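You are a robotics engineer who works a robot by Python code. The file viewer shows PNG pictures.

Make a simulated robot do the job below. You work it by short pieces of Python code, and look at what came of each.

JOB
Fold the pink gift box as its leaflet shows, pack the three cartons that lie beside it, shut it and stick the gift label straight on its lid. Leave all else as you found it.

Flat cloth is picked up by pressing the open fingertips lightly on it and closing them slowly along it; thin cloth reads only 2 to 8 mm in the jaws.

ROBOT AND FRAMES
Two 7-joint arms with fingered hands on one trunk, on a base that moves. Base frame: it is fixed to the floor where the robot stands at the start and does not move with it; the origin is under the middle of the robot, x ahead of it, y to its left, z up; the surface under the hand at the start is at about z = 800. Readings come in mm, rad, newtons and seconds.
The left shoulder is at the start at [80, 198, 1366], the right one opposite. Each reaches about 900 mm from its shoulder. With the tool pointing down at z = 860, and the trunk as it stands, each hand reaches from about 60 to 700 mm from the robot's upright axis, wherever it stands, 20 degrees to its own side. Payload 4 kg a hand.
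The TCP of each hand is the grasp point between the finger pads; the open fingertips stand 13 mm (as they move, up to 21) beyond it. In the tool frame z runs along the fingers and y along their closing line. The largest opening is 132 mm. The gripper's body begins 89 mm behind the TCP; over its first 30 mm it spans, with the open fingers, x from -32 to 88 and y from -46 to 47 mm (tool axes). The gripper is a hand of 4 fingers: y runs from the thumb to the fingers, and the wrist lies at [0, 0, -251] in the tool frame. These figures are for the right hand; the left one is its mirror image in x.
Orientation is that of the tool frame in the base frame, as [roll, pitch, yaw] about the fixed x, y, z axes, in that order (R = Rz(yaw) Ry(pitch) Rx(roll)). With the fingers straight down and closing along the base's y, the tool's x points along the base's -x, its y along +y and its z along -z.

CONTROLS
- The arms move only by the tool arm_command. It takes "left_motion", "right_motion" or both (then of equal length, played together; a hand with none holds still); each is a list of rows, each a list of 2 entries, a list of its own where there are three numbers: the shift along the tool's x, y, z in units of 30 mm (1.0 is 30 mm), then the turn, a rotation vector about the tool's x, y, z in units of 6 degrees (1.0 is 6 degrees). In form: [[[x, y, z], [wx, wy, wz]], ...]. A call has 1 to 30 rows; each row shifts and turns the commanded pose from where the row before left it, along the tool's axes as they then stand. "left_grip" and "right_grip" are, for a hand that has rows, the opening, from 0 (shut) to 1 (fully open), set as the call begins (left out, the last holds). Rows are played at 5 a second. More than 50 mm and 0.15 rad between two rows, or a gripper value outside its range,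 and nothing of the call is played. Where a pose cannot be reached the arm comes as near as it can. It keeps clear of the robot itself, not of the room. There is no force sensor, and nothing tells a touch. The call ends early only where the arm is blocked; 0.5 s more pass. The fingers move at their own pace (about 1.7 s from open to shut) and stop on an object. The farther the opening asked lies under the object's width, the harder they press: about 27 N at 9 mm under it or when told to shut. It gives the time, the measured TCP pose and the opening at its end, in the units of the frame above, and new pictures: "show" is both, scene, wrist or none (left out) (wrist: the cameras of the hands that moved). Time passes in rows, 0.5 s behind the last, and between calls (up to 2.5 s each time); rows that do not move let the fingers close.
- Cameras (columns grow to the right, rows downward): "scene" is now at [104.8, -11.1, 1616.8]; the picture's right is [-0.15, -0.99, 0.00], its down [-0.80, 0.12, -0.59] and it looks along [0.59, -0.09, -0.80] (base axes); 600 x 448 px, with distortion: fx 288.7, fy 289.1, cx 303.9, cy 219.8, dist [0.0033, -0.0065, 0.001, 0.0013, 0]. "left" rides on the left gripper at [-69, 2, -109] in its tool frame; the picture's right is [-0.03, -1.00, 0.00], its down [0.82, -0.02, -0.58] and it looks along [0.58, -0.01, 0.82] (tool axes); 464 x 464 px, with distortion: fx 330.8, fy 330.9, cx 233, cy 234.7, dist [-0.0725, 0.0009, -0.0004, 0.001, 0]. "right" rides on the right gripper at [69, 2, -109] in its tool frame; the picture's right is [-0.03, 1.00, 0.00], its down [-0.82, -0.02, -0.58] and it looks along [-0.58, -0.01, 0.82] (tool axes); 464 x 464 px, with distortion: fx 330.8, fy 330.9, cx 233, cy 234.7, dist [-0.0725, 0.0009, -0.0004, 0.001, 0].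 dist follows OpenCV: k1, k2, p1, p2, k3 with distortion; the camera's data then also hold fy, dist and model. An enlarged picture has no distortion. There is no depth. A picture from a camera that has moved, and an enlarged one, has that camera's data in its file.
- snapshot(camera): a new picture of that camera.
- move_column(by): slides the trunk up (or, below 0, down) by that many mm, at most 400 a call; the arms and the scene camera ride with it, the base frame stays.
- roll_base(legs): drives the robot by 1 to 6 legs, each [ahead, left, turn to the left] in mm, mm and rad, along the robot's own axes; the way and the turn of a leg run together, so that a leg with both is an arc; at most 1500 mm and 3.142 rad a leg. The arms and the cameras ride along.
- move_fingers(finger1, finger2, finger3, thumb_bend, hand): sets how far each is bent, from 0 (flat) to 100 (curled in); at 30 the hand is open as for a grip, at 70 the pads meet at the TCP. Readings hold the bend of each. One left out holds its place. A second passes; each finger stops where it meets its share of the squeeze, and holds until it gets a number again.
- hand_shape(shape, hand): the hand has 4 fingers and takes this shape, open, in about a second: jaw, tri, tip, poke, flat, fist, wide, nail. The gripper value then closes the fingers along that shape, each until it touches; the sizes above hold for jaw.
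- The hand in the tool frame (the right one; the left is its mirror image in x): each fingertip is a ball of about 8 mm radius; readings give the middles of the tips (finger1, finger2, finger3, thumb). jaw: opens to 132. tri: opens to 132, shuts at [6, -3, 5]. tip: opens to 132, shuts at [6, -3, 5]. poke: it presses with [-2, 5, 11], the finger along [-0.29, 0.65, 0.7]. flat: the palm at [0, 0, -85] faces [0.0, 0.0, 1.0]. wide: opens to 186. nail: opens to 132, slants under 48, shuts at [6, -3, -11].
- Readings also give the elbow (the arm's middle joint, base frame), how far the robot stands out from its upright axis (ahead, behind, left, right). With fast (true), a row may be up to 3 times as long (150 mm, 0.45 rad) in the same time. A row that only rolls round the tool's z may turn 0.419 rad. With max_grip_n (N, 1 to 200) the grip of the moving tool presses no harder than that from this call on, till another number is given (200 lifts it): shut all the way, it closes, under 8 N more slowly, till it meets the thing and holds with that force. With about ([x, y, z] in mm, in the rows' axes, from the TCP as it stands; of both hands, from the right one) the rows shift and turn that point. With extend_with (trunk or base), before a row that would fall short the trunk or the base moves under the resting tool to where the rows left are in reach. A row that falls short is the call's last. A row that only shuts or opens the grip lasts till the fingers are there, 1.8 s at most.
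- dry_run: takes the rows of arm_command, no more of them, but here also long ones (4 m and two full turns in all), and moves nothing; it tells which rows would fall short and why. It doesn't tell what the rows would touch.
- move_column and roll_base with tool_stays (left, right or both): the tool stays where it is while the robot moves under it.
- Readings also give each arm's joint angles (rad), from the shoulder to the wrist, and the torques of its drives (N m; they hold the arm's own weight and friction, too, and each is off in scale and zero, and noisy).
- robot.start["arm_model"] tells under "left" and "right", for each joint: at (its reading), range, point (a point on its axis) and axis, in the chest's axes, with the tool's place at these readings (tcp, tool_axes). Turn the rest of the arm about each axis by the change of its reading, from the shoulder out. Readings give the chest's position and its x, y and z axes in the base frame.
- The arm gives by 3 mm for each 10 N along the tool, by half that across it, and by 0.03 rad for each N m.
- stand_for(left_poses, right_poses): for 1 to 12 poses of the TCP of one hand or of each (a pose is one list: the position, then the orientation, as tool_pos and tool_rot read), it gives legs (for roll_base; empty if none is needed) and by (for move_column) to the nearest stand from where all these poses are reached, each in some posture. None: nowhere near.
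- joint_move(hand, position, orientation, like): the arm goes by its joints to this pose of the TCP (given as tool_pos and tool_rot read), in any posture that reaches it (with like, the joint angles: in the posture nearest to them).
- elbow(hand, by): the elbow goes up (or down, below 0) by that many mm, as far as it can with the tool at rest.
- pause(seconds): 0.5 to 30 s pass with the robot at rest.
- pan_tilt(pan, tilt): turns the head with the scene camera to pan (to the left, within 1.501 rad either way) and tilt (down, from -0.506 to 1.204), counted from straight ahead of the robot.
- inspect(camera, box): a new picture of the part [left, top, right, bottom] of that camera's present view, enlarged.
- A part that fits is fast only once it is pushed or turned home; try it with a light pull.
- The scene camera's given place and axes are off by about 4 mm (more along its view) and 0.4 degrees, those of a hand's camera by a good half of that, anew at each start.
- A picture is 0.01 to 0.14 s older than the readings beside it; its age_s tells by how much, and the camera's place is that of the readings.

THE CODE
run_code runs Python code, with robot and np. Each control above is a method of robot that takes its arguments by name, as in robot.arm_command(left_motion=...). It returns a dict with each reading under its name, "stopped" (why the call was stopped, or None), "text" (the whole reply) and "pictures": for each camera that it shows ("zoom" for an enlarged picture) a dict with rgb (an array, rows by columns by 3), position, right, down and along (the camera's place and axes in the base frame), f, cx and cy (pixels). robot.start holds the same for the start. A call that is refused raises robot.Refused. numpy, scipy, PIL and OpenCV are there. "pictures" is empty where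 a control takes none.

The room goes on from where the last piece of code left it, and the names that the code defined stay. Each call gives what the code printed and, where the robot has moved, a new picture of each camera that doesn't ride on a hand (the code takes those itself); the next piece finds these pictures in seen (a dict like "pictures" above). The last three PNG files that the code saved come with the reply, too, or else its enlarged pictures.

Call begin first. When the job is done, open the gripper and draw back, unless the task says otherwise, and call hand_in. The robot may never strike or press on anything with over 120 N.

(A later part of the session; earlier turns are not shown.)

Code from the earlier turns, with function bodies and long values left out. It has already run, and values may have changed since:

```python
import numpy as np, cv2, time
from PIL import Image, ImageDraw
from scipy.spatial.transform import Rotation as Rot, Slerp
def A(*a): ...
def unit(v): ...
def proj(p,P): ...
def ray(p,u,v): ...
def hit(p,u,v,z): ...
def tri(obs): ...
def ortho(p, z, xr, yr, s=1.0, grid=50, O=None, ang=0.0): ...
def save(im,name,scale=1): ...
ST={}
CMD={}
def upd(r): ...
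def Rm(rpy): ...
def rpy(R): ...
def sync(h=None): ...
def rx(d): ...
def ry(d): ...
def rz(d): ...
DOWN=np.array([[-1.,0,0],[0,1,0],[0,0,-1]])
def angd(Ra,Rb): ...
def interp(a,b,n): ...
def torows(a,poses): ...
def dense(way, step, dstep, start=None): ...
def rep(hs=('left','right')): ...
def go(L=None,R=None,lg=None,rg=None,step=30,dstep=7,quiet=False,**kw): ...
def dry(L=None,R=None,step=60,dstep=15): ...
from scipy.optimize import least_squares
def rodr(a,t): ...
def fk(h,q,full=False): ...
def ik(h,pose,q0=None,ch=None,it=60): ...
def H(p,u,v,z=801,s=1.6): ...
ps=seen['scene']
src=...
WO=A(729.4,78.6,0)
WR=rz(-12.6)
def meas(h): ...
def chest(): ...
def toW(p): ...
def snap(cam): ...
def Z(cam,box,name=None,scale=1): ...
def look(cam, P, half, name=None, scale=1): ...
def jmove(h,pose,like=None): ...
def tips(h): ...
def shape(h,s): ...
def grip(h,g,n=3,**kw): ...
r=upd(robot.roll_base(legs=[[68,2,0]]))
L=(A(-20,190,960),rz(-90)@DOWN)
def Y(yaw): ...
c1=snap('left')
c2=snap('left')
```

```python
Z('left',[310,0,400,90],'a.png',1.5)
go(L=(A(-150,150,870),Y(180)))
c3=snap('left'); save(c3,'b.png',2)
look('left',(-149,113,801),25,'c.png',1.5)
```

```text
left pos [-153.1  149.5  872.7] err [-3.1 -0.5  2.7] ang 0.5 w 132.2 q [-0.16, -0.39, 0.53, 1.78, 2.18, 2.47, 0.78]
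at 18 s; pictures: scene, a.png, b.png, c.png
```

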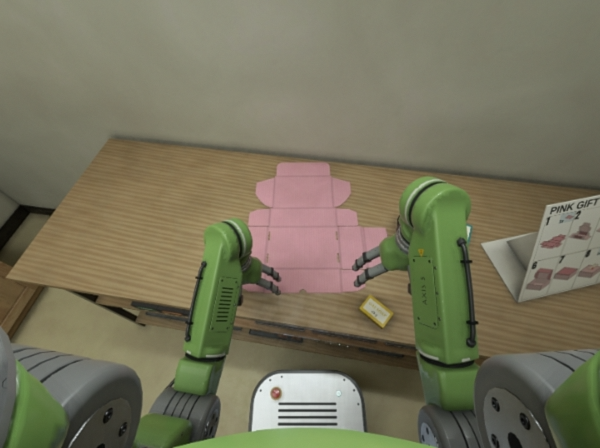

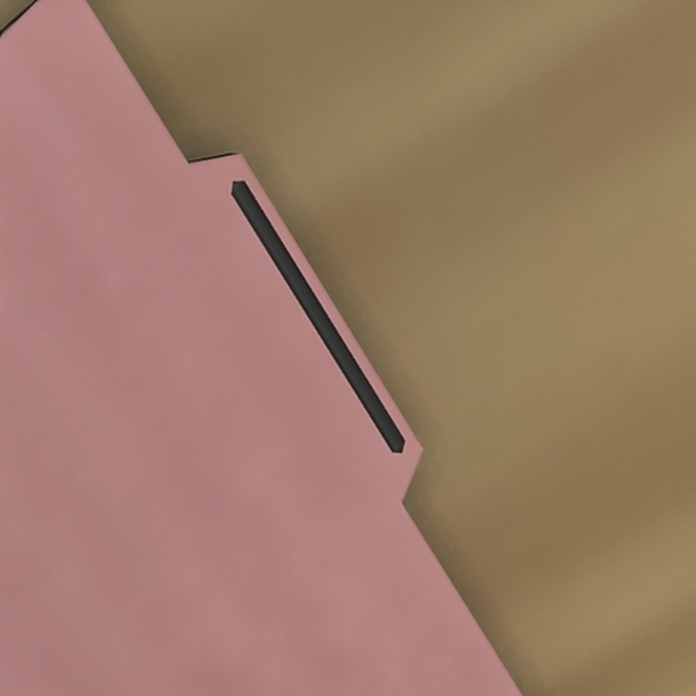

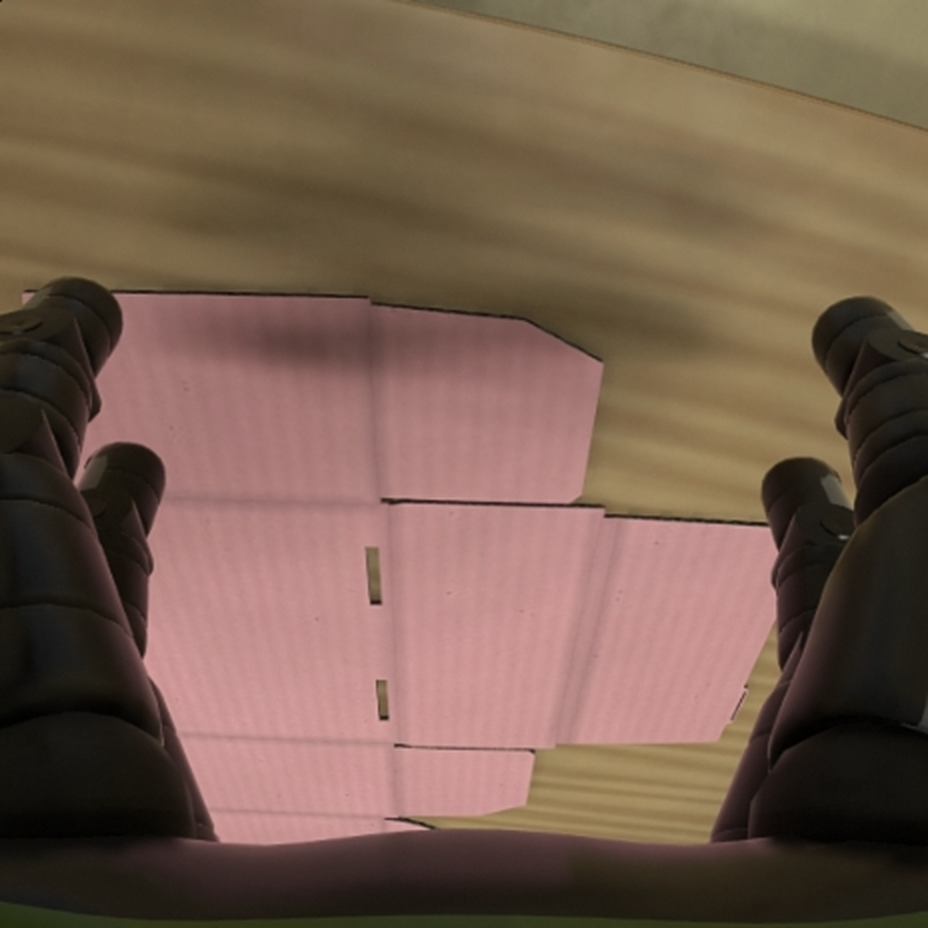

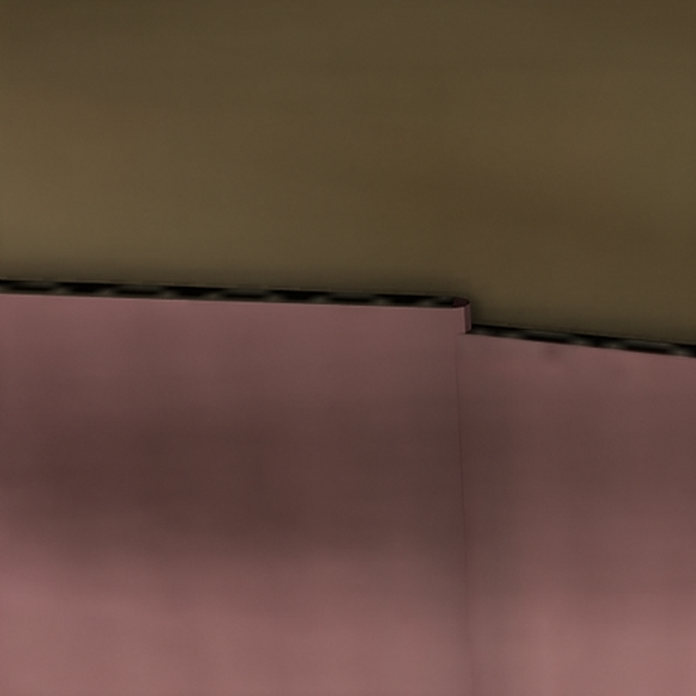

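```python
def T(obs,s=2): return tri([(p,(u+0.5)/s-0.5,(v+0.5)/s-0.5) for p,u,v in obs])
print(T([(c1,377.5,523),(c2,298,444),(c3,374,575)]))
print(T([(c1,543.5,526),(c2,454.5,565),(c3,382.5,700)]))
print(T([(c1,279,360),(c2,386,193),(c3,605,507)]))
print(T([(c1,147,379),(c2,200,59)]), T([(c2,104,97),(c3,526,321)]), T([(c2,200,59),(c3,602,362)]))
print(T([(c1,651,370),(c2,683,502),(c3,555,748)]))
ims=[ortho(c,802.5,(-160,160),(0,290),1.6,50) for c in (c1,c2,c3)]
save(np.hstack(ims),'a.png')
```

```text
(array([-41.88, 116.55, 799.41]), [0.31, 0.48, 0.34])
(array([ 37.24, 116.02, 799.77]), [0.38, 0.44, 0.58])
(array([-77.19, 200.45, 798.62]), [0.51, 0.57, 0.54])
(array([-132.98,  192.52,  801.47]), [0.3, 0.3]) (array([-146.62,  166.26,  799.72]), [0.09, 0.09]) (array([-133.39,  190.99,  797.86]), [0.31, 0.31])
(array([ 73.89, 199.33, 799.74]), [0.29, 0.95, 1.06])
at 18 s; pictures: a.png
```

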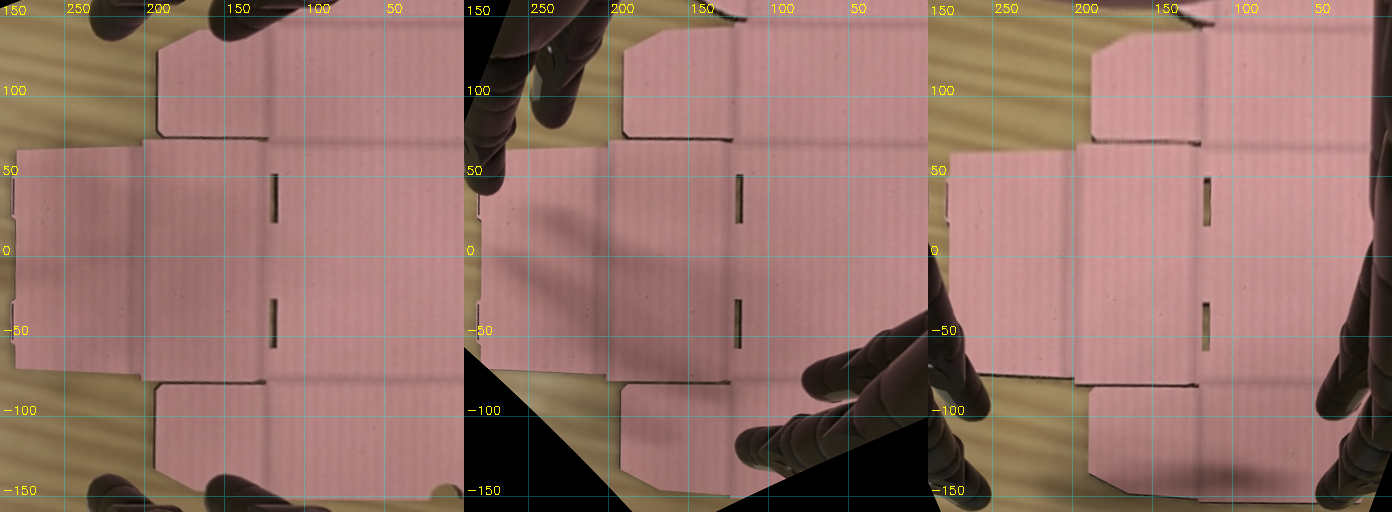

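```python
print(hit(c1,(395+.5)/2-.5,(774+.5)/2-.5,799.6),hit(c1,(511.5+.5)/2-.5,(776+.5)/2-.5,799.6))
save(ortho(c1,799.6,(-160,160),(90,290),3.2,10,A(-2.3,7.3),np.radians(0.35)),'a.png')
go(L=(A(120,200,900),Y(90)))
c4=snap('left')
save(ortho(c4,799.6,(60,380),(-10,200),3.0,10,A(-2.3,7.3),np.radians(0.35)),'b.png')
```

```text
[ -43.51 -104.32  799.6 ] [  35.61 -105.63  799.6 ]
  left pos [117.12 199.86 903.7 ] err [-2.88 -0.14  3.7 ] ang 0.1 w 132.2 q [0.01, 0.6, 0.35, 0.73, 2.45, 2.05, -0.7]
at 21 s; pictures: scene, a.png, b.png
```

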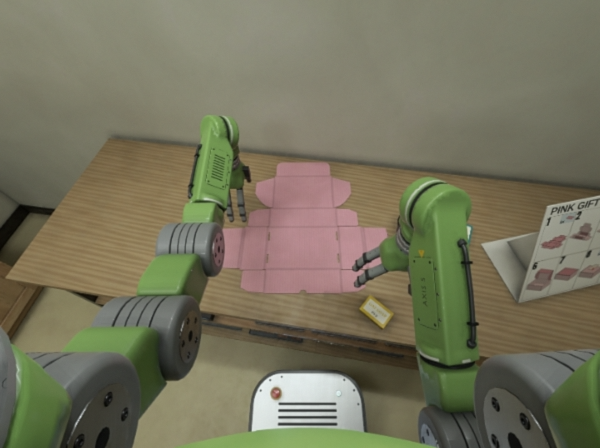

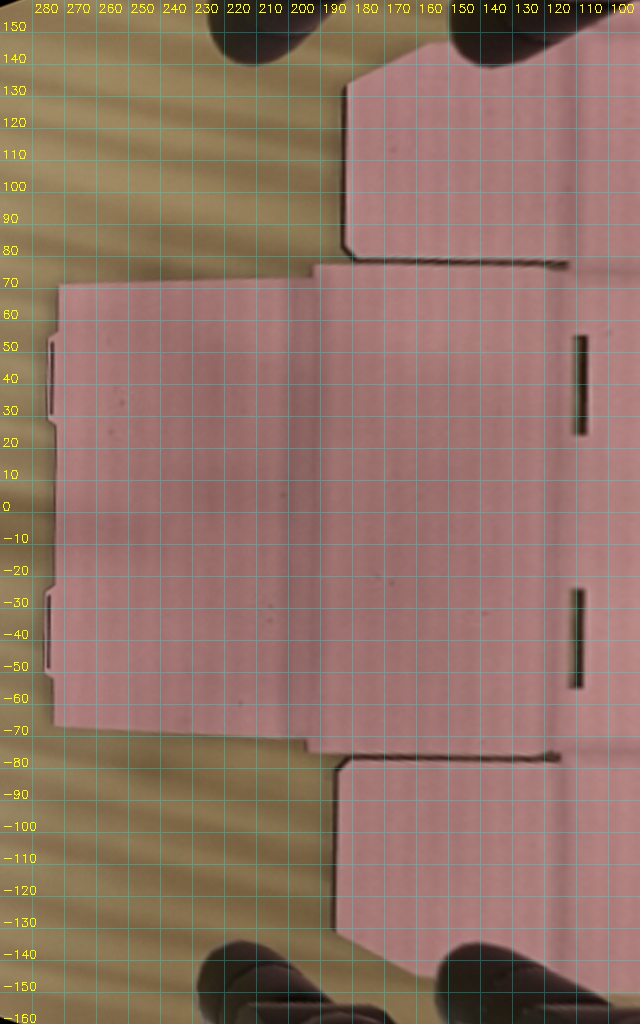

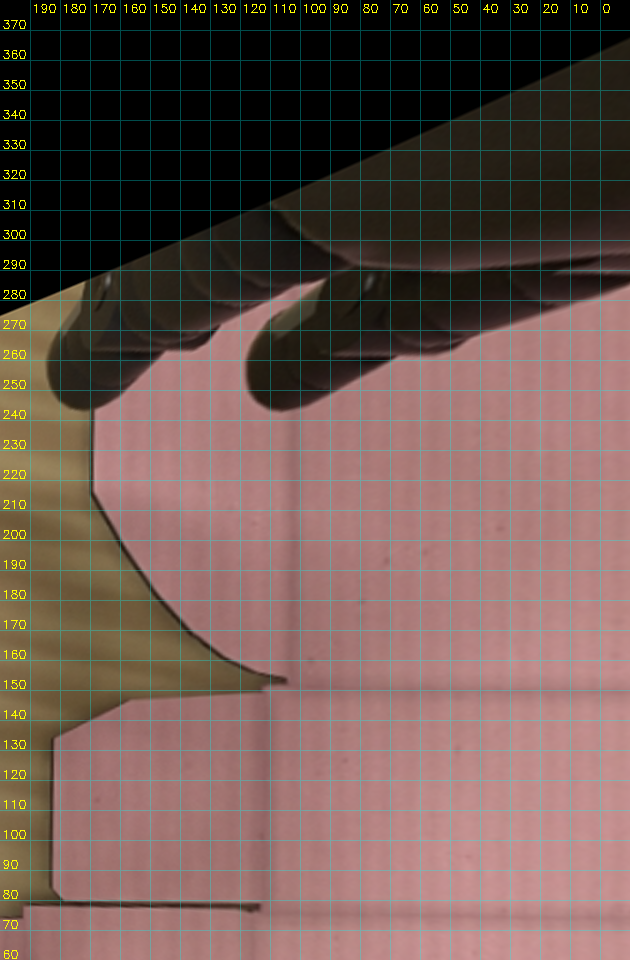

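```python
go(L=(A(-100,100,900),Y(230))); c5=snap('left')
go(L=(A(-50,330,950),Y(110))); c6=snap('left')
go(R=(A(-150,-150,900),Y(0))); d1=snap('right')
go(R=(A(-40,-170,880),Y(45))); d2=snap('right')
go(R=(A(0,-200,930),Y(90))); d3=snap('right')
go(R=(A(-100,-100,900),Y(-50))); d4=snap('right')
go(R=(A(20,-130,900),Y(135))); d5=snap('right')
go(R=[(A(-100,-250,980),Y(45)),(A(-130,-400,1000),Y(0))]); d6=snap('right')
save(d6,'a.png',2)
s1=snap('scene'); s2=look('scene',(80,0,800),330,'b.png',1.5)
```

```text
left pos [-102.32   99.27  903.9 ] err [-2.32 -0.73  3.9 ] ang 0.4 w 132.2 q [-0.28, -0.15, 0.47, 1.69, 1.99, 2.7, 1.58]
  left pos [-52.28 329.22 954.3 ] err [-2.28 -0.78  4.3 ] ang 0.3 w 132.2 q [0.33, -0.23, 1.13, 1.05, 2.15, 2.52, -0.98]
  right pos [-153.45 -151.01  901.1 ] err [-3.45 -1.01  1.1 ] ang 0.3 w 131.7 q [-0.16, -0.65, 1.03, 1.52, 2.2, 2.45, 0.79]
  right pos [ -42.02 -170.47  882.1 ] err [-2.02 -0.47  2.1 ] ang 0.1 w 131.7 q [-0.07, -0.25, 0.98, 1.06, 2.35, 2.23, 0.05]
  right pos [  -2.28 -202.06  930.9 ] err [-2.28 -2.06  0.9 ] ang 0.5 w 131.7 q [0.0, -0.15, 1.15, 0.83, 2.3, 2.3, -0.85]
  right pos [-102.6  -101.63  901.  ] err [-2.6  -1.63  1.  ] ang 0.3 w 131.7 q [-0.28, -0.3, 0.74, 1.5, 2.13, 2.53, 1.71]
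  right pos [ -43.8  -115.33  903.7 ] err [-63.8   14.67   3.7 ] ang 86.1 w 131.7 q [-0.2, 0.23, 0.03, 1.76, 1.97, 2.73, 3.02]
  right pos [ -40.39 -121.85  909.  ] err [ 89.61 278.15 -91.  ] ang 142.5 w 131.7 q [-0.19, 0.26, 0.0, 1.77, 1.92, 2.78, 3.03]
at 44 s; pictures: scene, a.png, b.png
```

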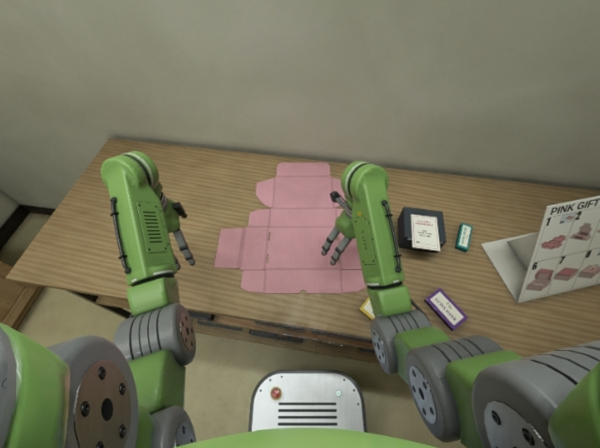

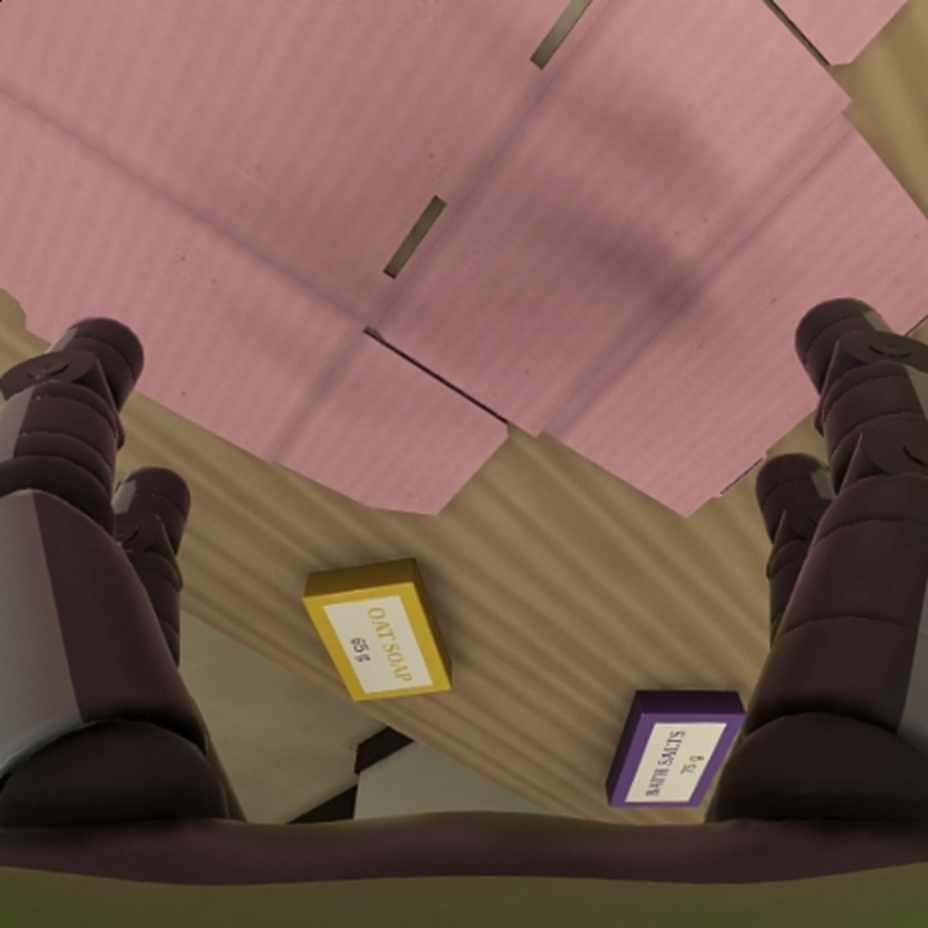

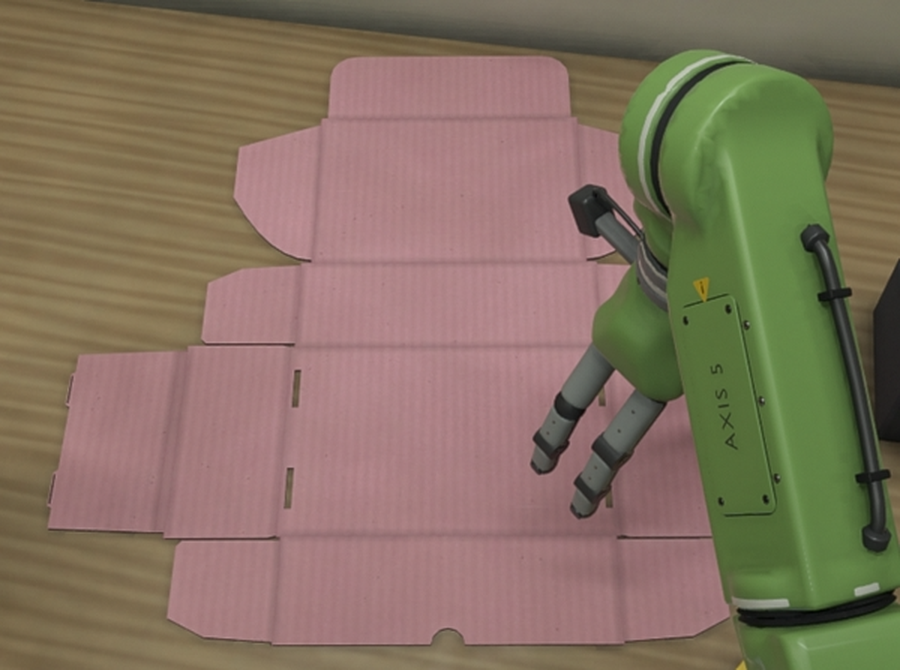

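```python
src = r'''
LAST={}
def go(L=None,R=None,lg=None,rg=None,step=30,dstep=7,quiet=False,free=False,tol=14,check=True,**kw):
    way={}
    for h,w in(('left',L),('right',R)):
        if w is not None: way[h]=[w] if isinstance(w,tuple) else list(w)
    d=dense(way,step,dstep); N=len(next(iter(d.values())))
    if check:
        k=int(np.ceil(N/30)); idx=sorted(set(list(range(k-1,N,k))+[N-1]))[-30:]
        t=robot.dry_run(**{h+'_motion':torows(CMD[h],[d[h][i] for i in idx]) for h in d})['text']
        if 'fall short' in t:
            print('\n'.join(l for l in t.split('\n') if 'fingertips' not in l)); raise RuntimeError('dry run fails (%d rows)'%len(idx))
    for i in range(0,N,30):
        args=dict(kw)
        for h in d: args[h+'_motion']=torows(CMD[h],d[h][i:i+30])
        if lg is not None: args['left_grip']=float(lg)
        if rg is not None: args['right_grip']=float(rg)
        r=upd(robot.arm_command(**args)); LAST['r']=r
        for h in d: CMD[h]=d[h][i:i+30][-1]
        extra=[l for l in r['text'].split('\n') if l.split(':')[0] not in r]
        if extra: print('NOTE',extra)
        bad=any(np.linalg.norm(meas(h)[0]-CMD[h][0])>tol or angd(meas(h)[1],CMD[h][1])>6 for h in d)
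        if r['stopped'] or bad or any('short' in l for l in extra):
            print('STOPPED:',r['stopped']); rep(d.keys())
            for h in d: sync(h)
            raise RuntimeError('stopped')
    if not quiet: rep(d.keys())
    if free:
        for h in d:
            if free is True or free==h:
                p,Rr=meas(h); k=0.35
                CMD[h]=(CMD[h][0]+k*(p-CMD[h][0]),CMD[h][1]@Rot.from_rotvec(k*Rot.from_matrix(CMD[h][1].T@Rr).as_rotvec()).as_matrix())
    return r
def Y(yaw): return rz(yaw)@DOWN
'''
open('h5.py','w').write(src); exec(src)
CMD['left']=(CMD['left'][0]+A(-2.5,-0.6,3.5),CMD['left'][1])
sync('right')
go(R=(A(-60,-150,950),Y(-60)),free=True)
go(R=(A(-20,-150,950),Y(40)),free=True)
go(R=(A(20,-130,910),Y(135)),free=True); d5=snap('right')
go(R=[(A(-100,-250,980),Y(45)),(A(-110,-380,1000),Y(0))],free=True); d6=snap('right')
save(d6,'a.png',2)
s1=snap('scene'); s2=look('scene',(80,0,800),330)
```

```text
right pos [ -60.67 -148.92  949.6 ] err [-0.67  1.08 -0.4 ] ang 0.2 w 131.7 q [-0.13, -0.12, 0.68, 1.48, 1.92, 2.78, 1.52]
  right pos [ -19.73 -149.2   948.5 ] err [ 0.27  0.8  -1.5 ] ang 0.2 w 131.7 q [-0.12, -0.1, 0.9, 1.14, 2.15, 2.5, 0.0]
  right pos [  21.64 -129.81  910.  ] err [1.64 0.19 0.  ] ang 0.3 w 131.7 q [-0.15, 0.03, 0.89, 0.82, 2.38, 2.17, -1.4]
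  right pos [-109.98 -380.35 1000.3 ] err [ 0.02 -0.35  0.3 ] ang 0.2 w 131.7 q [0.5, -0.35, 1.19, 1.21, 1.88, 2.82, -0.18]
at 58 s; pictures: scene, a.png
```

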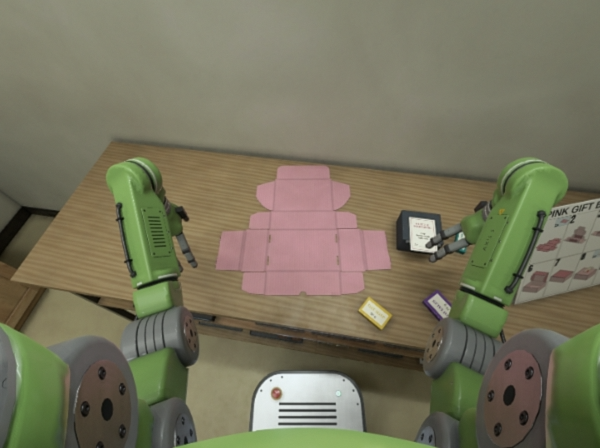

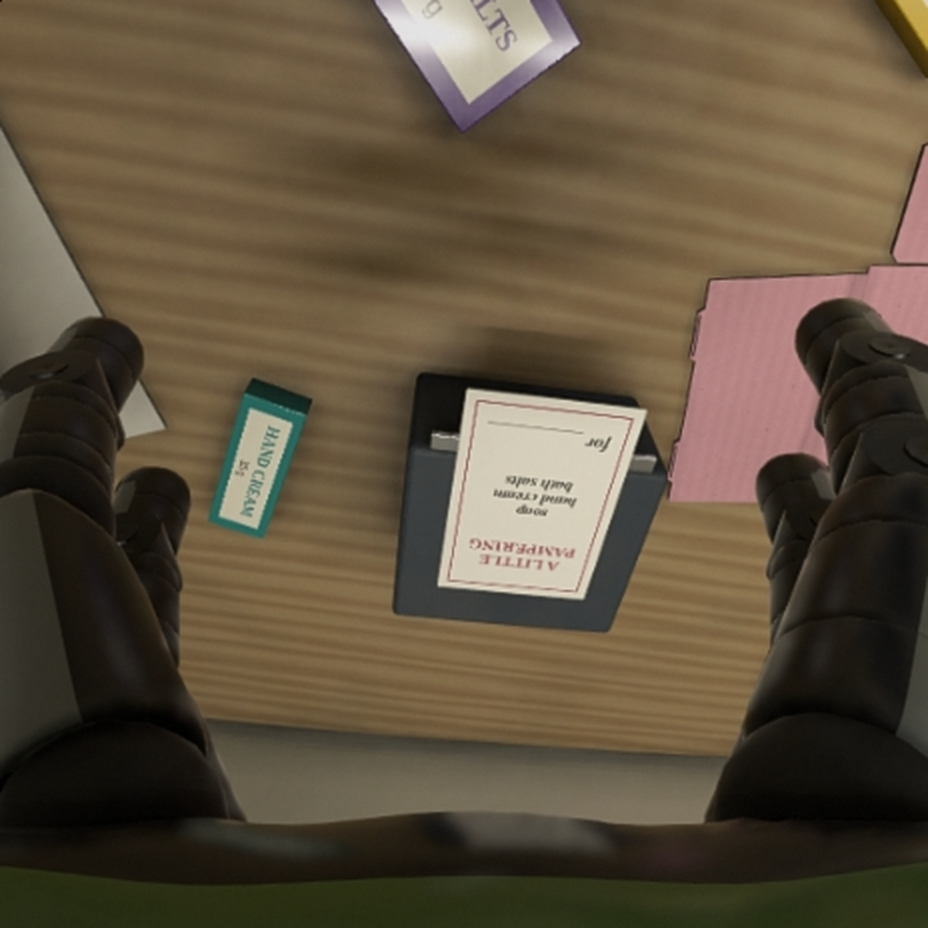

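```python
src = r'''
# panels: name -> (parent, hinge point (u,v), outward direction (u,v), polygon)
PAN={}
def _m(poly,s): return [(u,s*v) for u,v in poly]
PAN['floor']=(None,None,None,[(-75,-117),(-75,117),(75,117),(75,-117)])
PAN['front']=('floor',(-75,0),(-1,0),[(-75,-112.5),(-151,-112.5),(-151,-10),(-144,-7),(-141,0),(-144,7),(-151,10),(-151,112.5),(-75,112.5)])
PAN['back']=('floor',(75,0),(1,0),[(75,-112.5),(151,-112.5),(151,112.5),(75,112.5)])
PAN['lid']=('back',(151,0),(1,0),[(151,-103.5),(296,-103.5),(296,103.5),(151,103.5)])
PAN['tuck']=('lid',(296,0),(1,0),[(296,-99),(346,-99),(360,-93),(366,-79),(366,79),(360,93),(346,99),(296,99)])
for nm,s in(('L',1),('R',-1)):
    ear=[(78,112.5),(78,179),(82,183.5),(132.5,183.5),(146,157),(148.5,112.5)]
    PAN['fe'+nm]=('front',(0,s*112.5),(0,s),_m([(-u,v) for u,v in ear],s))
    PAN['be'+nm]=('back',(0,s*112.5),(0,s),_m(ear,s))
    PAN['side'+nm]=('floor',(0,s*117),(0,s),_m([(-76,117),(-76,193),(76,193),(76,117)],s))
    PAN['rim'+nm]=('side'+nm,(0,s*193),(0,s),_m([(-72,193),(-72,201),(72,201),(72,193)],s))
    PAN['in'+nm]=('rim'+nm,(0,s*201),(0,s),_m([(-72,201),(-69,272.5),(-54,272.5),(-52,275.5),(-27,275.5),(-25,272.5),(25,272.5),(27,275.5),(52,275.5),(54,272.5),(69,272.5),(72,201)],s))
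    PAN['dust'+nm]=('lid',(0,s*103.5),(0,s),_m([(154,103.5),(155,114),(160,125),(169,137),(183,149),(199,160),(216,169.5),(266,169.5),(290,103.5)],s))
SLOTS=[[(a*24.5,s*107),(a*55,s*107),(a*55,s*112),(a*24.5,s*112)] for a in(1,-1) for s in(1,-1)]
BOX=dict(u=-2.3,v=7.0,z=799.6,yaw=0.8)
def frames(B):
    F={'floor':(rz(B['yaw'])@rx(B.get('roll',0))@ry(B.get('pitch',0)),A(B['u'],B['v'],B['z']))}
    for n,(par,hp,od,poly) in PAN.items():
        if par is None: continue
        Rp,tp=F[par]; hp3=A(hp[0],hp[1],-1.0); ax=np.cross(A(od[0],od[1],0),A(0,0,1))
        Rj=rodr(ax,np.radians(B.get(n,0))); F[n]=(Rp@Rj,tp+Rp@(hp3-Rj@hp3))
    return F
def PT(B,n,u,v,w=0):
    Rr,t=frames(B)[n]; return Rr@A(u,v,w)+t
def polys(B):
    F=frames(B); out={n:np.c_[np.array(PAN[n][3],float),np.zeros(len(PAN[n][3]))]@F[n][0].T+F[n][1] for n in PAN}
    for i,s in enumerate(SLOTS): out['slot%d'%i]=np.c_[np.array(s,float),np.zeros(4)]@F['floor'][0].T+F['floor'][1]
    return out
def over(p,B=None,name=None,scale=1.5,pts=None,only=None):
    im=np.array(Image.fromarray(p['rgb']).resize((int(p['rgb'].shape[1]*scale),int(p['rgb'].shape[0]*scale)),Image.LANCZOS))
    if B is not None:
        for n,P in polys(B).items():
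            if only and not any(n.startswith(o) for o in only): continue
            Q=np.vstack([np.linspace(P[i],P[(i+1)%len(P)],8) for i in range(len(P))])
            if ((Q-p['position'])@p['along']).min()<10: continue
            uv=(proj(p,Q)+0.5)*scale-0.5
            cv2.polylines(im,[np.round(np.clip(uv,-5000,5000)*16).astype(np.int32)],True,(0,255,255),1,cv2.LINE_AA,4)
    if pts is not None:
        for uv in (proj(p,pts)+0.5)*scale-0.5: cv2.circle(im,(int(np.clip(uv[0],-1e4,1e4)),int(np.clip(uv[1],-1e4,1e4))),3,(0,255,0),-1)
    if name: save(im,name)
    return im
def adj(p,x):
    # x: shift in camera axes (mm), turn in camera axes (deg)
    C=np.array([p['right'],p['down'],p['along']]).T; q=dict(p)
    q['position']=p['position']+C@x[:3]; C2=C@Rot.from_rotvec(np.radians(x[3:6])).as_matrix()
    q['right'],q['down'],q['along']=C2.T; return q
def pink(p):
    f=p['rgb'].astype(np.float32); return (f[...,2]+f[...,0]-2*f[...,1])/(f.sum(-1)+30), f.sum(-1)
'''
open('h6.py','w').write(src); exec(src)
from scipy.ndimage import map_coordinates
# outline samples with outward normals
segs=[]
def seg(a,b,out,n=6):
    for t in np.linspace(0.15,0.85,n): segs.append((np.array(a)*(1-t)+np.array(b)*t,unit(out)))
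for s in(1,-1):
    seg((-151,s*12),(-151,s*112),(-1,0)); seg((366,0),(366,s*79),(1,0)); seg((296,s*99),(346,s*99),(0,s))
    seg((216,s*169.5),(266,s*169.5),(0,s)); seg((-24,s*272.5),(24,s*272.5),(0,s))
    for a in(1,-1):
        seg((a*82,s*183.5),(a*132,s*183.5),(0,s)); seg((a*146,s*157),(a*148.5,s*114),(a,0)); seg((a*72,s*201),(a*69,s*272),(a,0))
        seg((a*132.5,s*183.5),(a*146,s*157),(a*26,s*13.5),3)
        seg((a*24.5,s*107),(a*55,s*107),(0,s),3); seg((a*24.5,s*112),(a*55,s*112),(0,-s),3)
        segs.append((A(a*24.5,s*109.5),A(a,0))); segs.append((A(a*55,s*109.5),A(-a,0)))
SP=np.array([np.r_[a,0] for a,b in segs]); SN=np.array([np.r_[b,0] for a,b in segs])
def edges(p,B,rng):
    Rr,t=frames(B)['floor']; P=SP@Rr.T+t; N=SN@Rr.T; ts=np.arange(-rng,rng+.01,0.1)
    f=p['rgb'].astype(np.float32); ch=f[...,2]; pk,br=pink(p); out=[]
    for i in range(len(P)):
        uv=proj(p,P[i]+ts[:,None]*N[i])
        if uv.min()<3 or uv[:,0].max()>f.shape[1]-4 or uv[:,1].max()>f.shape[0]-4: continue
        a=map_coordinates(ch,uv.T[::-1],order=1); k=map_coordinates(pk,uv.T[::-1],order=1)
        if k[:5].mean()<0.06 or a[:5].mean()<80: continue
        from scipy.ndimage import gaussian_filter1d
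        g=-gaussian_filter1d(a,4,order=1); j=int(np.argmax(g))
        if j<4 or j>len(ts)-5 or a[:5].mean()-a[j:].min()<25: continue
        out.append((i,uv[j]))
    return out
pics=[c1,c2,c3,c4,c5,c6,d1,d2,d3,d4,d5,d6,s2]; cams=['left']*6+['right']*6+['scene']; ci={'left':0,'right':1,'scene':2}
x=np.zeros(4+18+6*len(pics)); x[:4]=[-2.3,7,799.6,0.8]
def cam(k,x): return adj(pics[k],x[4+6*ci[cams[k]]:10+6*ci[cams[k]]]+x[22+6*k:28+6*k])
def Bx(x): return dict(u=x[0],v=x[1],z=x[2],yaw=x[3])
for rng in(9,5,3,2,2):
    E=[edges(cam(k,x),Bx(x),rng) for k in range(len(pics))]
    def res(x):
        Rr,t=frames(Bx(x))['floor']; r=[]
        for k,e in enumerate(E):
            if not e: continue
            p=cam(k,x); I=[i for i,_ in e]; U=np.array([u for _,u in e]); P=SP[I]@Rr.T+t; N=SN[I]@Rr.T; Tn=np.cross(N,[0,0,1])
            u0=proj(p,P); tt=proj(p,P+Tn)-u0; nn=np.c_[tt[:,1],-tt[:,0]]; nn/=np.linalg.norm(nn,axis=1)[:,None]
            d=((U-u0)*nn).sum(1)/0.8; r.append(np.sign(d)*np.sqrt(2*np.log1p(d*d/2)))
        r.append(x[4:16]/np.tile([2,2,2,.25,.25,.25],2)); r.append(x[16:22]/A(4,4,5,.4,.4,.4))
        r.append(x[22:]/np.tile([.6,.6,.6,.12,.12,.12],len(pics)))
        return np.concatenate(r)
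    sol=least_squares(res,x); x=sol.x; print(rng,[len(e) for e in E],x[:4],sol.cost)
print(x[4:22].reshape(3,6)); print(x[22:].reshape(-1,6))
print(np.sqrt(np.diag(np.linalg.inv(sol.jac.T@sol.jac)))[:22])
over(cam(12,x),Bx(x),'a.png'); over(cam(7,x),Bx(x),'b.png',1.6)
```

```text
9 [116, 66, 63, 65, 62, 94, 70, 56, 111, 57, 64, 20, 129] [ -1.7    7.77 797.46  -0.28] 216.2378050496624
5 [112, 67, 64, 66, 60, 86, 70, 62, 118, 58, 71, 21, 176] [ -1.8    7.77 797.66  -0.28] 164.02650084356912
3 [111, 68, 68, 65, 60, 83, 70, 61, 115, 59, 73, 22, 176] [ -1.79   7.76 797.64  -0.28] 133.2343812803583
2 [108, 66, 67, 61, 61, 81, 70, 61, 113, 59, 74, 22, 164] [ -1.77   7.76 797.58  -0.28] 89.43558997349218
2 [109, 66, 67, 61, 61, 81, 70, 61, 113, 59, 74, 22, 165] [ -1.77   7.77 797.58  -0.28] 89.26414846043373
[[ 1.04 -0.52  1.64  0.16  0.03 -0.11]
 [-1.99 -3.36 -4.67 -0.07  0.12 -0.02]
 [-1.6   5.27 -3.38  0.26 -0.25  0.29]]
[[ 0.38 -0.16 -0.08  0.02 -0.02  0.01]
 [-0.3  -0.16  0.02 -0.   -0.05 -0.04]
 [ 0.09 -0.2  -0.06 -0.08  0.01 -0.02]
 [ 0.05  0.12 -0.05  0.08 -0.01  0.01]
 [-0.04  0.3   0.66 -0.01  0.01  0.02]
 [-0.08  0.06 -0.34  0.03  0.07 -0.  ]
 [ 0.22  0.16 -0.3  -0.04  0.05 -0.06]
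 [-0.08 -0.29 -0.06 -0.03 -0.05  0.  ]
 [ 0.12 -0.32 -0.83  0.09 -0.01  0.05]
 [ 0.18 -0.15  0.17  0.03  0.05  0.03]
 [-0.17  0.15  0.41  0.01  0.11 -0.  ]
 [-0.44  0.14  0.19 -0.07 -0.12 -0.02]
 [-0.04  0.12 -0.05  0.02 -0.02  0.03]]
[0.27 0.27 1.38 0.08 0.52 0.86 1.14 0.06 0.08 0.09 0.48 0.86 1.14 0.07 0.09 0.09 1.96 1.5  1.36 0.13 0.15 0.14]
at 58 s; pictures: a.png, b.png
```

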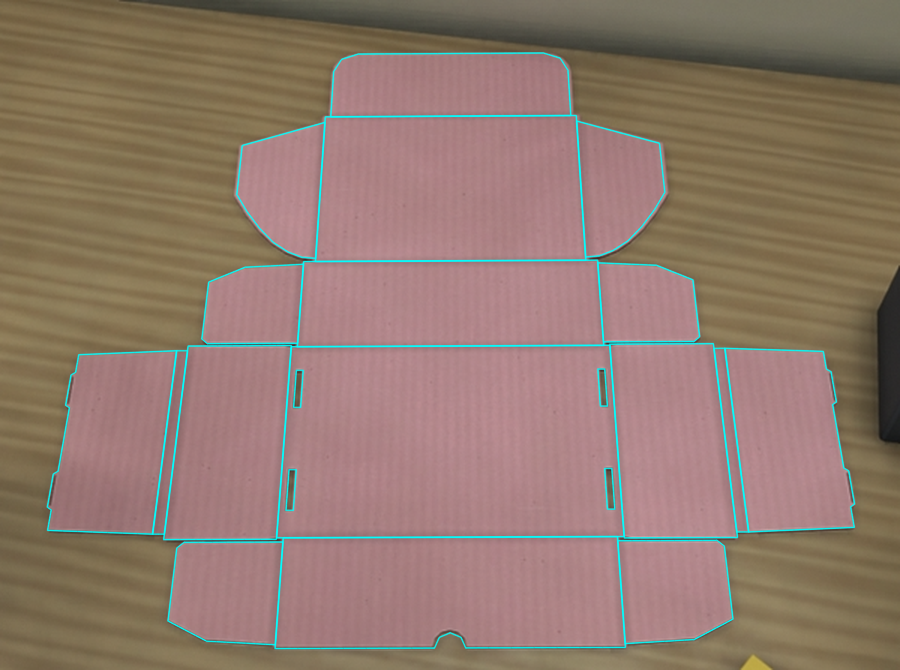

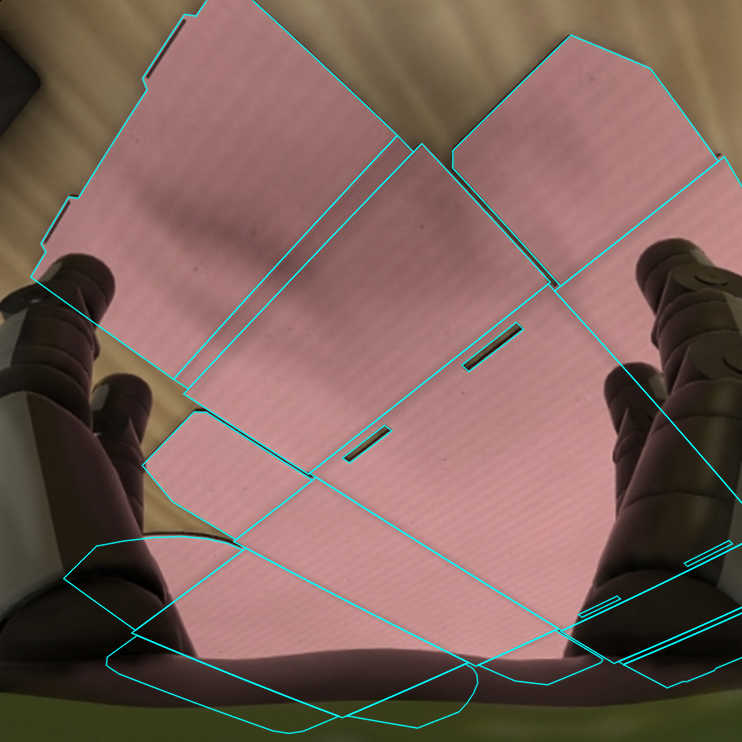

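```python
CAL={'left':x[4:10].copy(),'right':x[10:16].copy(),'scene':x[16:22].copy()}; XB=x.copy()
BOX=Bx(x)
src=r'''
def snap(cam):
    p=adj(toW(robot.snapshot(camera=cam)['pictures'][cam]),CAL[cam]); p['cam']=cam; return p
def Z(cam,box,name=None,scale=1):
    p=adj(toW(robot.inspect(camera=cam,box=[int(round(b)) for b in box])['pictures']['zoom']),CAL[cam]); p['cam']=cam
    if name: save(p,name,scale)
    return p
def ZX(z,x):
    z=unit(z); x=np.array(x,float); x=unit(x-z*(x@z)); return np.array([x,np.cross(z,x),z]).T
def tile(ims,name,cols=None,w=None):
    ims=[i['rgb'] if isinstance(i,dict) else i for i in ims]; cols=cols or len(ims)
    h=min(i.shape[0] for i in ims) if w is None else w
    ims=[cv2.resize(i,(int(i.shape[1]*h/i.shape[0]),h),interpolation=cv2.INTER_AREA) for i in ims]
    rows=[np.hstack(ims[i:i+cols]) for i in range(0,len(ims),cols)]; Wd=max(r.shape[1] for r in rows)
    save(np.vstack([np.pad(r,((0,0),(0,Wd-r.shape[1]),(0,0))) for r in rows]),name)
'''
open('h7.py','w').write(src); exec(src)
P=A(-100,-20,1100); cpos=snap('scene')['position']
Rt=ZX((0,1,0),cpos-P)
print(ik('right',(P,Rt)))
go(R=[(A(-100,-200,1030),Y(0)),(P,Rt)],free=True)
ims=[]
def hv(): return look('scene',P+Rt@A(0,0,-60),130)
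ims.append(hv())
for s,g in(('jaw',0),('nail',1),('nail',0.4),('nail',0.25),('nail',0),('poke',None),('flat',None),('tip',0.0)):
    if ST['right_shape']!=s: upd(robot.hand_shape(shape=s,hand='right'))
    if g is not None: grip('right',g,8)
    print(s,g,ST['right_width'],ST['right_bend'],ST['right_fingertips']); ims.append(hv())
tile(ims,'a.png',3,370)
```

```text
(array([ 0.26, -0.  ,  1.64,  0.05,  2.84,  2.84,  0.84]), 0.8139963351823268)
right hand would fall short: row 9, 10, 11, 12, 13, 20, 21, 22 (row 9: joint 3, 6 at its end (1 is at the shoulder); short by 4.0 mm and 0.035 rad; another posture of the arm reaches the last pose; with extend_with the robot looks for a place from which the rows are in reach)
Traceback (most recent call last):
  File "code18", line 24, in <module>
    go(R=[(A(-100,-200,1030),Y(0)),(P,Rt)],free=True)
    ~~^^^^^^^^^^^^^^^^^^^^^^^^^^^^^^^^^^^^^^^^^^^^^^^
RuntimeError: dry run fails (22 rows)
at 58 s; pictures: scene
```

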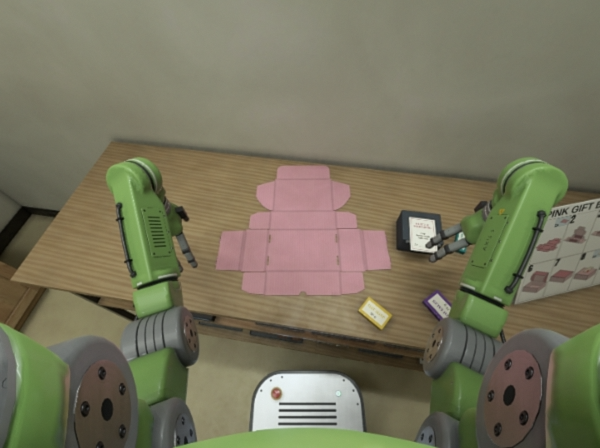

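```python
P=A(0,-20,1010)
Rt=ZX((0.5,0.8,-0.1),cpos-P)
print(ik('right',(P,Rt)))
go(R=[(A(-60,-200,1000),Y(0)),(P,Rt)],free=True)
ims=[]
def hv(): return look('scene',P+Rt@A(0,0,-60),130)
ims.append(hv())
for s,g in(('jaw',0),('nail',1),('nail',0.4),('nail',0.25),('nail',0),('poke',None),('flat',None),('tip',0.0)):
    if ST['right_shape']!=s: upd(robot.hand_shape(shape=s,hand='right'))
    if g is not None: grip('right',g,8)
    print(s,g,ST['right_width'],ST['right_bend'],ST['right_fingertips']); ims.append(hv())
tile(ims,'a.png',3,370)
```

```text
(array([ 0.09,  0.3 , -0.03,  2.36,  2.84,  2.83,  2.49]), 0.834789554564741)
right hand would fall short: row 16, 17, 18, 19, 20, 21, 22, 23, 24 (row 16: joint 5 at its end (1 is at the shoulder); short by 9.0 mm and 0.105 rad; another posture of the arm reaches the last pose; with extend_with the robot looks for a place from which the rows are in reach)
Traceback (most recent call last):
  File "code19", line 5, in <module>
    go(R=[(A(-60,-200,1000),Y(0)),(P,Rt)],free=True)
    ~~^^^^^^^^^^^^^^^^^^^^^^^^^^^^^^^^^^^^^^^^^^^^^^
RuntimeError: dry run fails (24 rows)
at 58 s; pictures: scene
```

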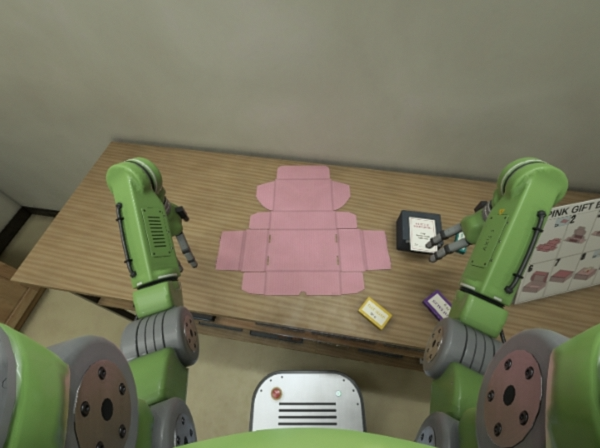

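```python
P=A(-30,-300,1130)
Rt=ZX((0.25,-0.9,-0.3),cpos-P)
print(ik('right',(P,Rt)))
go(R=[(A(-40,-200,1000),Y(0)),(P,Rt)],free=True)
ims=[]
def hv(): return look('scene',P+Rt@A(0,0,-60),130)
ims.append(hv())
for s,g in(('jaw',0),('nail',1),('nail',0.4),('nail',0.25),('nail',0),('poke',None),('flat',None),('tip',0.0)):
    if ST['right_shape']!=s: upd(robot.hand_shape(shape=s,hand='right'))
    if g is not None: grip('right',g,8)
    print(s,g,ST['right_width'],ST['right_bend'],ST['right_fingertips']); ims.append(hv())
tile(ims,'a.png',3,370)
```

```text
(array([-0.35, -0.5 ,  1.36,  1.  ,  1.11,  2.15, -0.29]), 0.0006873772729399406)
  right pos [ -30.33 -300.25 1130.3 ] err [-0.33 -0.25  0.3 ] ang 0.4 w 131.7 q [-0.35, -0.55, 1.47, 0.91, 1.12, 2.14, -0.26]
jaw 0 0.0 [72.0, 71.0, 71.0, 72.0] [[18.1, 3.3, 4.3], [-18.2, 5.3, 5.2], [-17.0, -5.3, 4.6], [18.3, -4.1, 3.5]]
nail 1 131.3 [30.0, 30.0, 30.0, 30.0] [[17.7, 73.9, 5.2], [-17.2, 74.0, 4.8], [-18.2, -73.1, 4.8], [17.8, -74.4, 4.8]]
nail 0.4 52.2 [56.0, 57.0, 57.0, 40.0] [[17.9, 35.1, -5.9], [-17.7, 34.2, -8.3], [-17.7, -33.3, -8.6], [18.1, -34.2, -7.6]]
nail 0.25 32.4 [65.0, 65.0, 65.0, 49.0] [[18.3, 24.0, -10.0], [-18.3, 23.9, -11.2], [-18.0, -24.1, -10.8], [17.6, -24.5, -10.9]]
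nail 0 0.1 [77.0, 76.0, 76.0, 86.0] [[18.0, 4.4, -11.5], [-17.9, 5.0, -10.8], [-17.9, -5.0, -11.1], [18.7, -6.2, -12.1]]
poke None 0.1 [82.0, 81.0, 80.0, 32.0] [[18.3, 8.0, -31.5], [-18.1, 9.5, -31.7], [-18.5, -9.6, -29.2], [1.1, 2.3, 4.8]]
flat None 0.1 [59.0, 64.0, 64.0, 30.0] [[18.0, 19.1, 14.7], [-18.4, 9.7, 14.3], [-17.6, -10.0, 13.3], [9.5, 22.4, 1.5]]
tip 0.0 0.2 [71.0, 72.0, 71.0, 70.0] [[17.4, 5.2, 4.1], [-17.6, 3.6, 4.8], [-17.6, -6.3, 3.6], [18.1, -5.3, 5.0]]
at 91 s; pictures: scene, a.png
```

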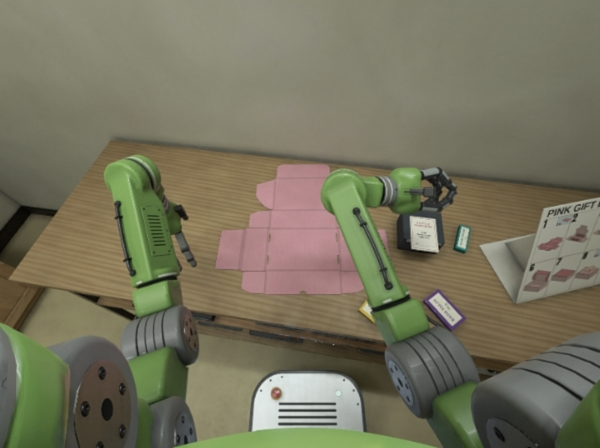

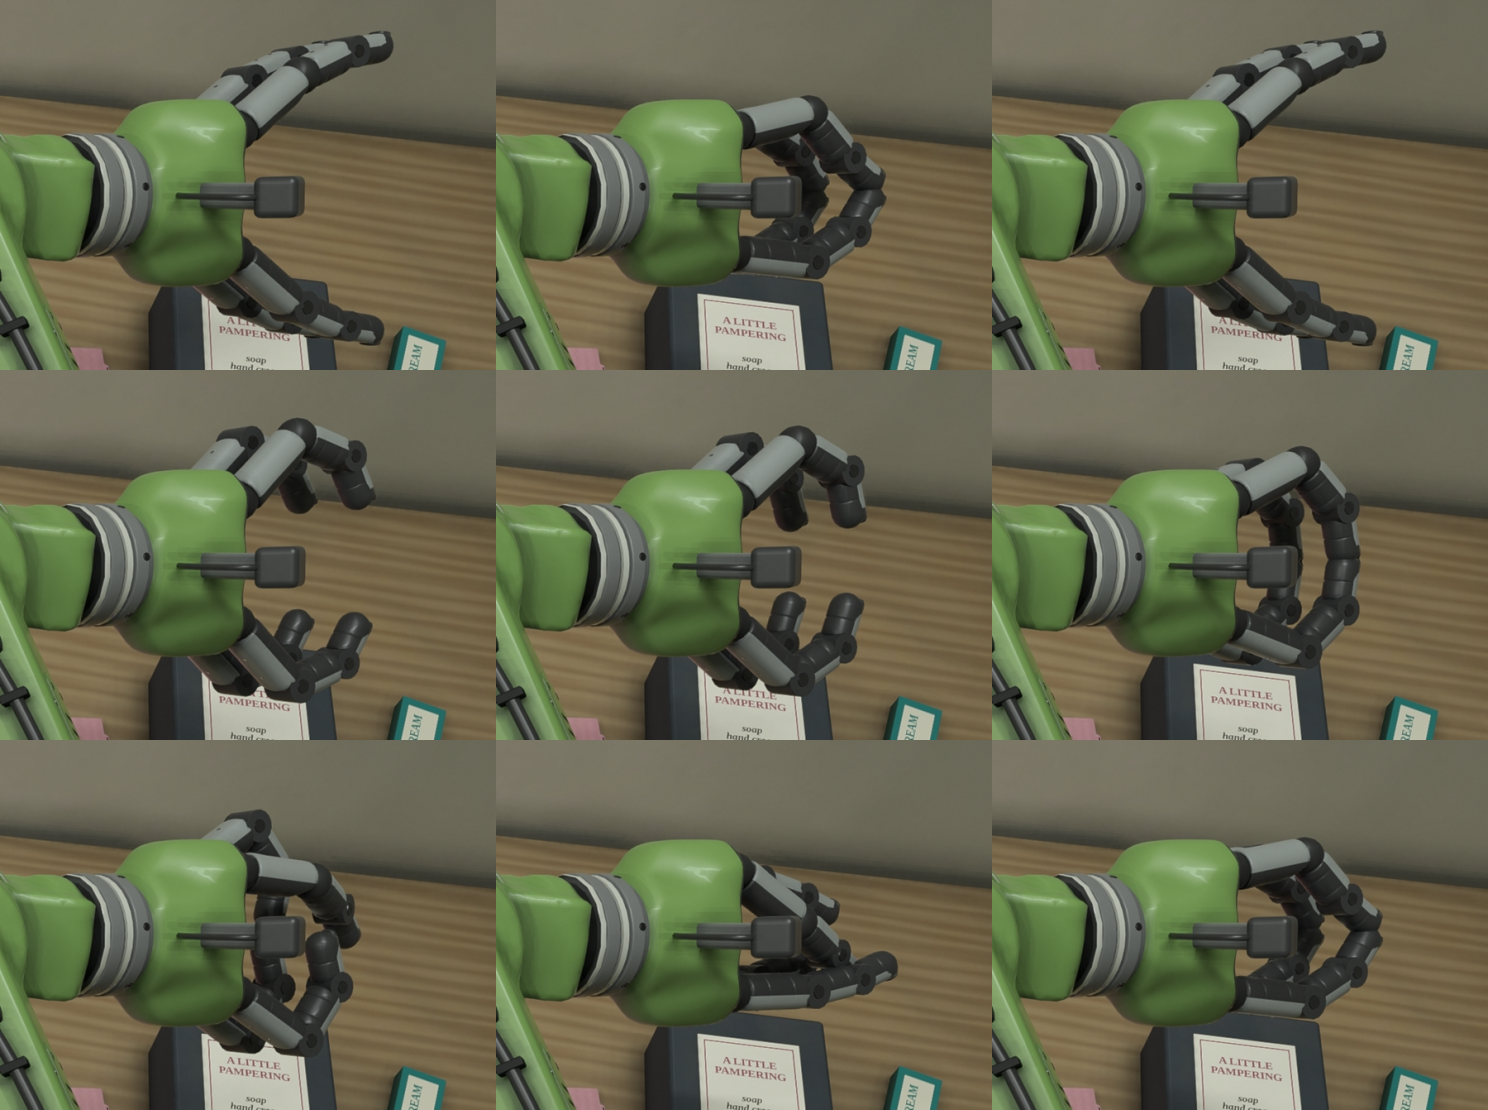

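```python
P=A(-30,-260,1150)
xx=unit(cpos-P); zz=unit(np.cross(xx,A(0,0,1))); zz=zz if zz[1]<0 else -zz
zz=Rot.from_rotvec(xx*np.radians(0)).apply(zz)
Rt=ZX(zz,xx); print(Rt, ik('right',(P,Rt)))
Rt=ZX(Rot.from_rotvec(xx*np.radians(15)).apply(zz),xx); print(Rt[:,2], ik('right',(P,Rt)))
go(R=(P,Rt),free=True)
def handview(h,x0=18,s=3.5):
    p,Rr=meas(h); z=look('scene',p+Rr@A(x0,0,-40),100)
    q=dict(z); q['position']=Rr.T@(z['position']-p)
    M=np.array([[0,0,1],[0,1,0],[-1,0,0.]]) # new x = tool z, new y = tool y, new z=-tool x
    q['position']=M@q['position']
    for k in('right','down','along'): q[k]=M@Rr.T@z[k]
    return ortho(q,-x0,(-100,25),(-70,70),s,10)
ims=[]
for s,g in(('jaw',0),('jaw',0.25),('jaw',0.6),('nail',0.5),('nail',0.3),('nail',0.1)):
    if ST['right_shape']!=s: upd(robot.hand_shape(shape=s,hand='right'))
    if g is not None: grip('right',g,8)
    print(s,g,ST['right_width'],ST['right_bend'],ST['right_fingertips']); ims.append(handview('right'))
tile(ims,'a.png',3)
```

```text
[[-0.59 -0.6  -0.55]
 [ 0.38  0.39 -0.84]
 [ 0.71 -0.7   0.  ]] (array([-0.22,  0.26,  1.14,  0.05,  0.41,  2.84, -0.33]), 0.387342754944997)
[-0.38 -0.91  0.18] (array([-0.3 ,  0.4 ,  0.15,  1.19, -0.05,  2.84, -0.87]), 0.1889421224511381)
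right hand would fall short: row 5, 6, 7 (row 5: joint 4, 6 at its end (1 is at the shoulder); short by 5.0 mm and 0.087 rad; the last pose is in reach with the trunk moved by -200.0 mm; with extend_with the robot looks for a place from which the rows are in reach)
Traceback (most recent call last):
  File "code21", line 7, in <module>
    go(R=(P,Rt),free=True)
    ~~^^^^^^^^^^^^^^^^^^^^
RuntimeError: dry run fails (7 rows)
at 91 s; pictures: scene
```

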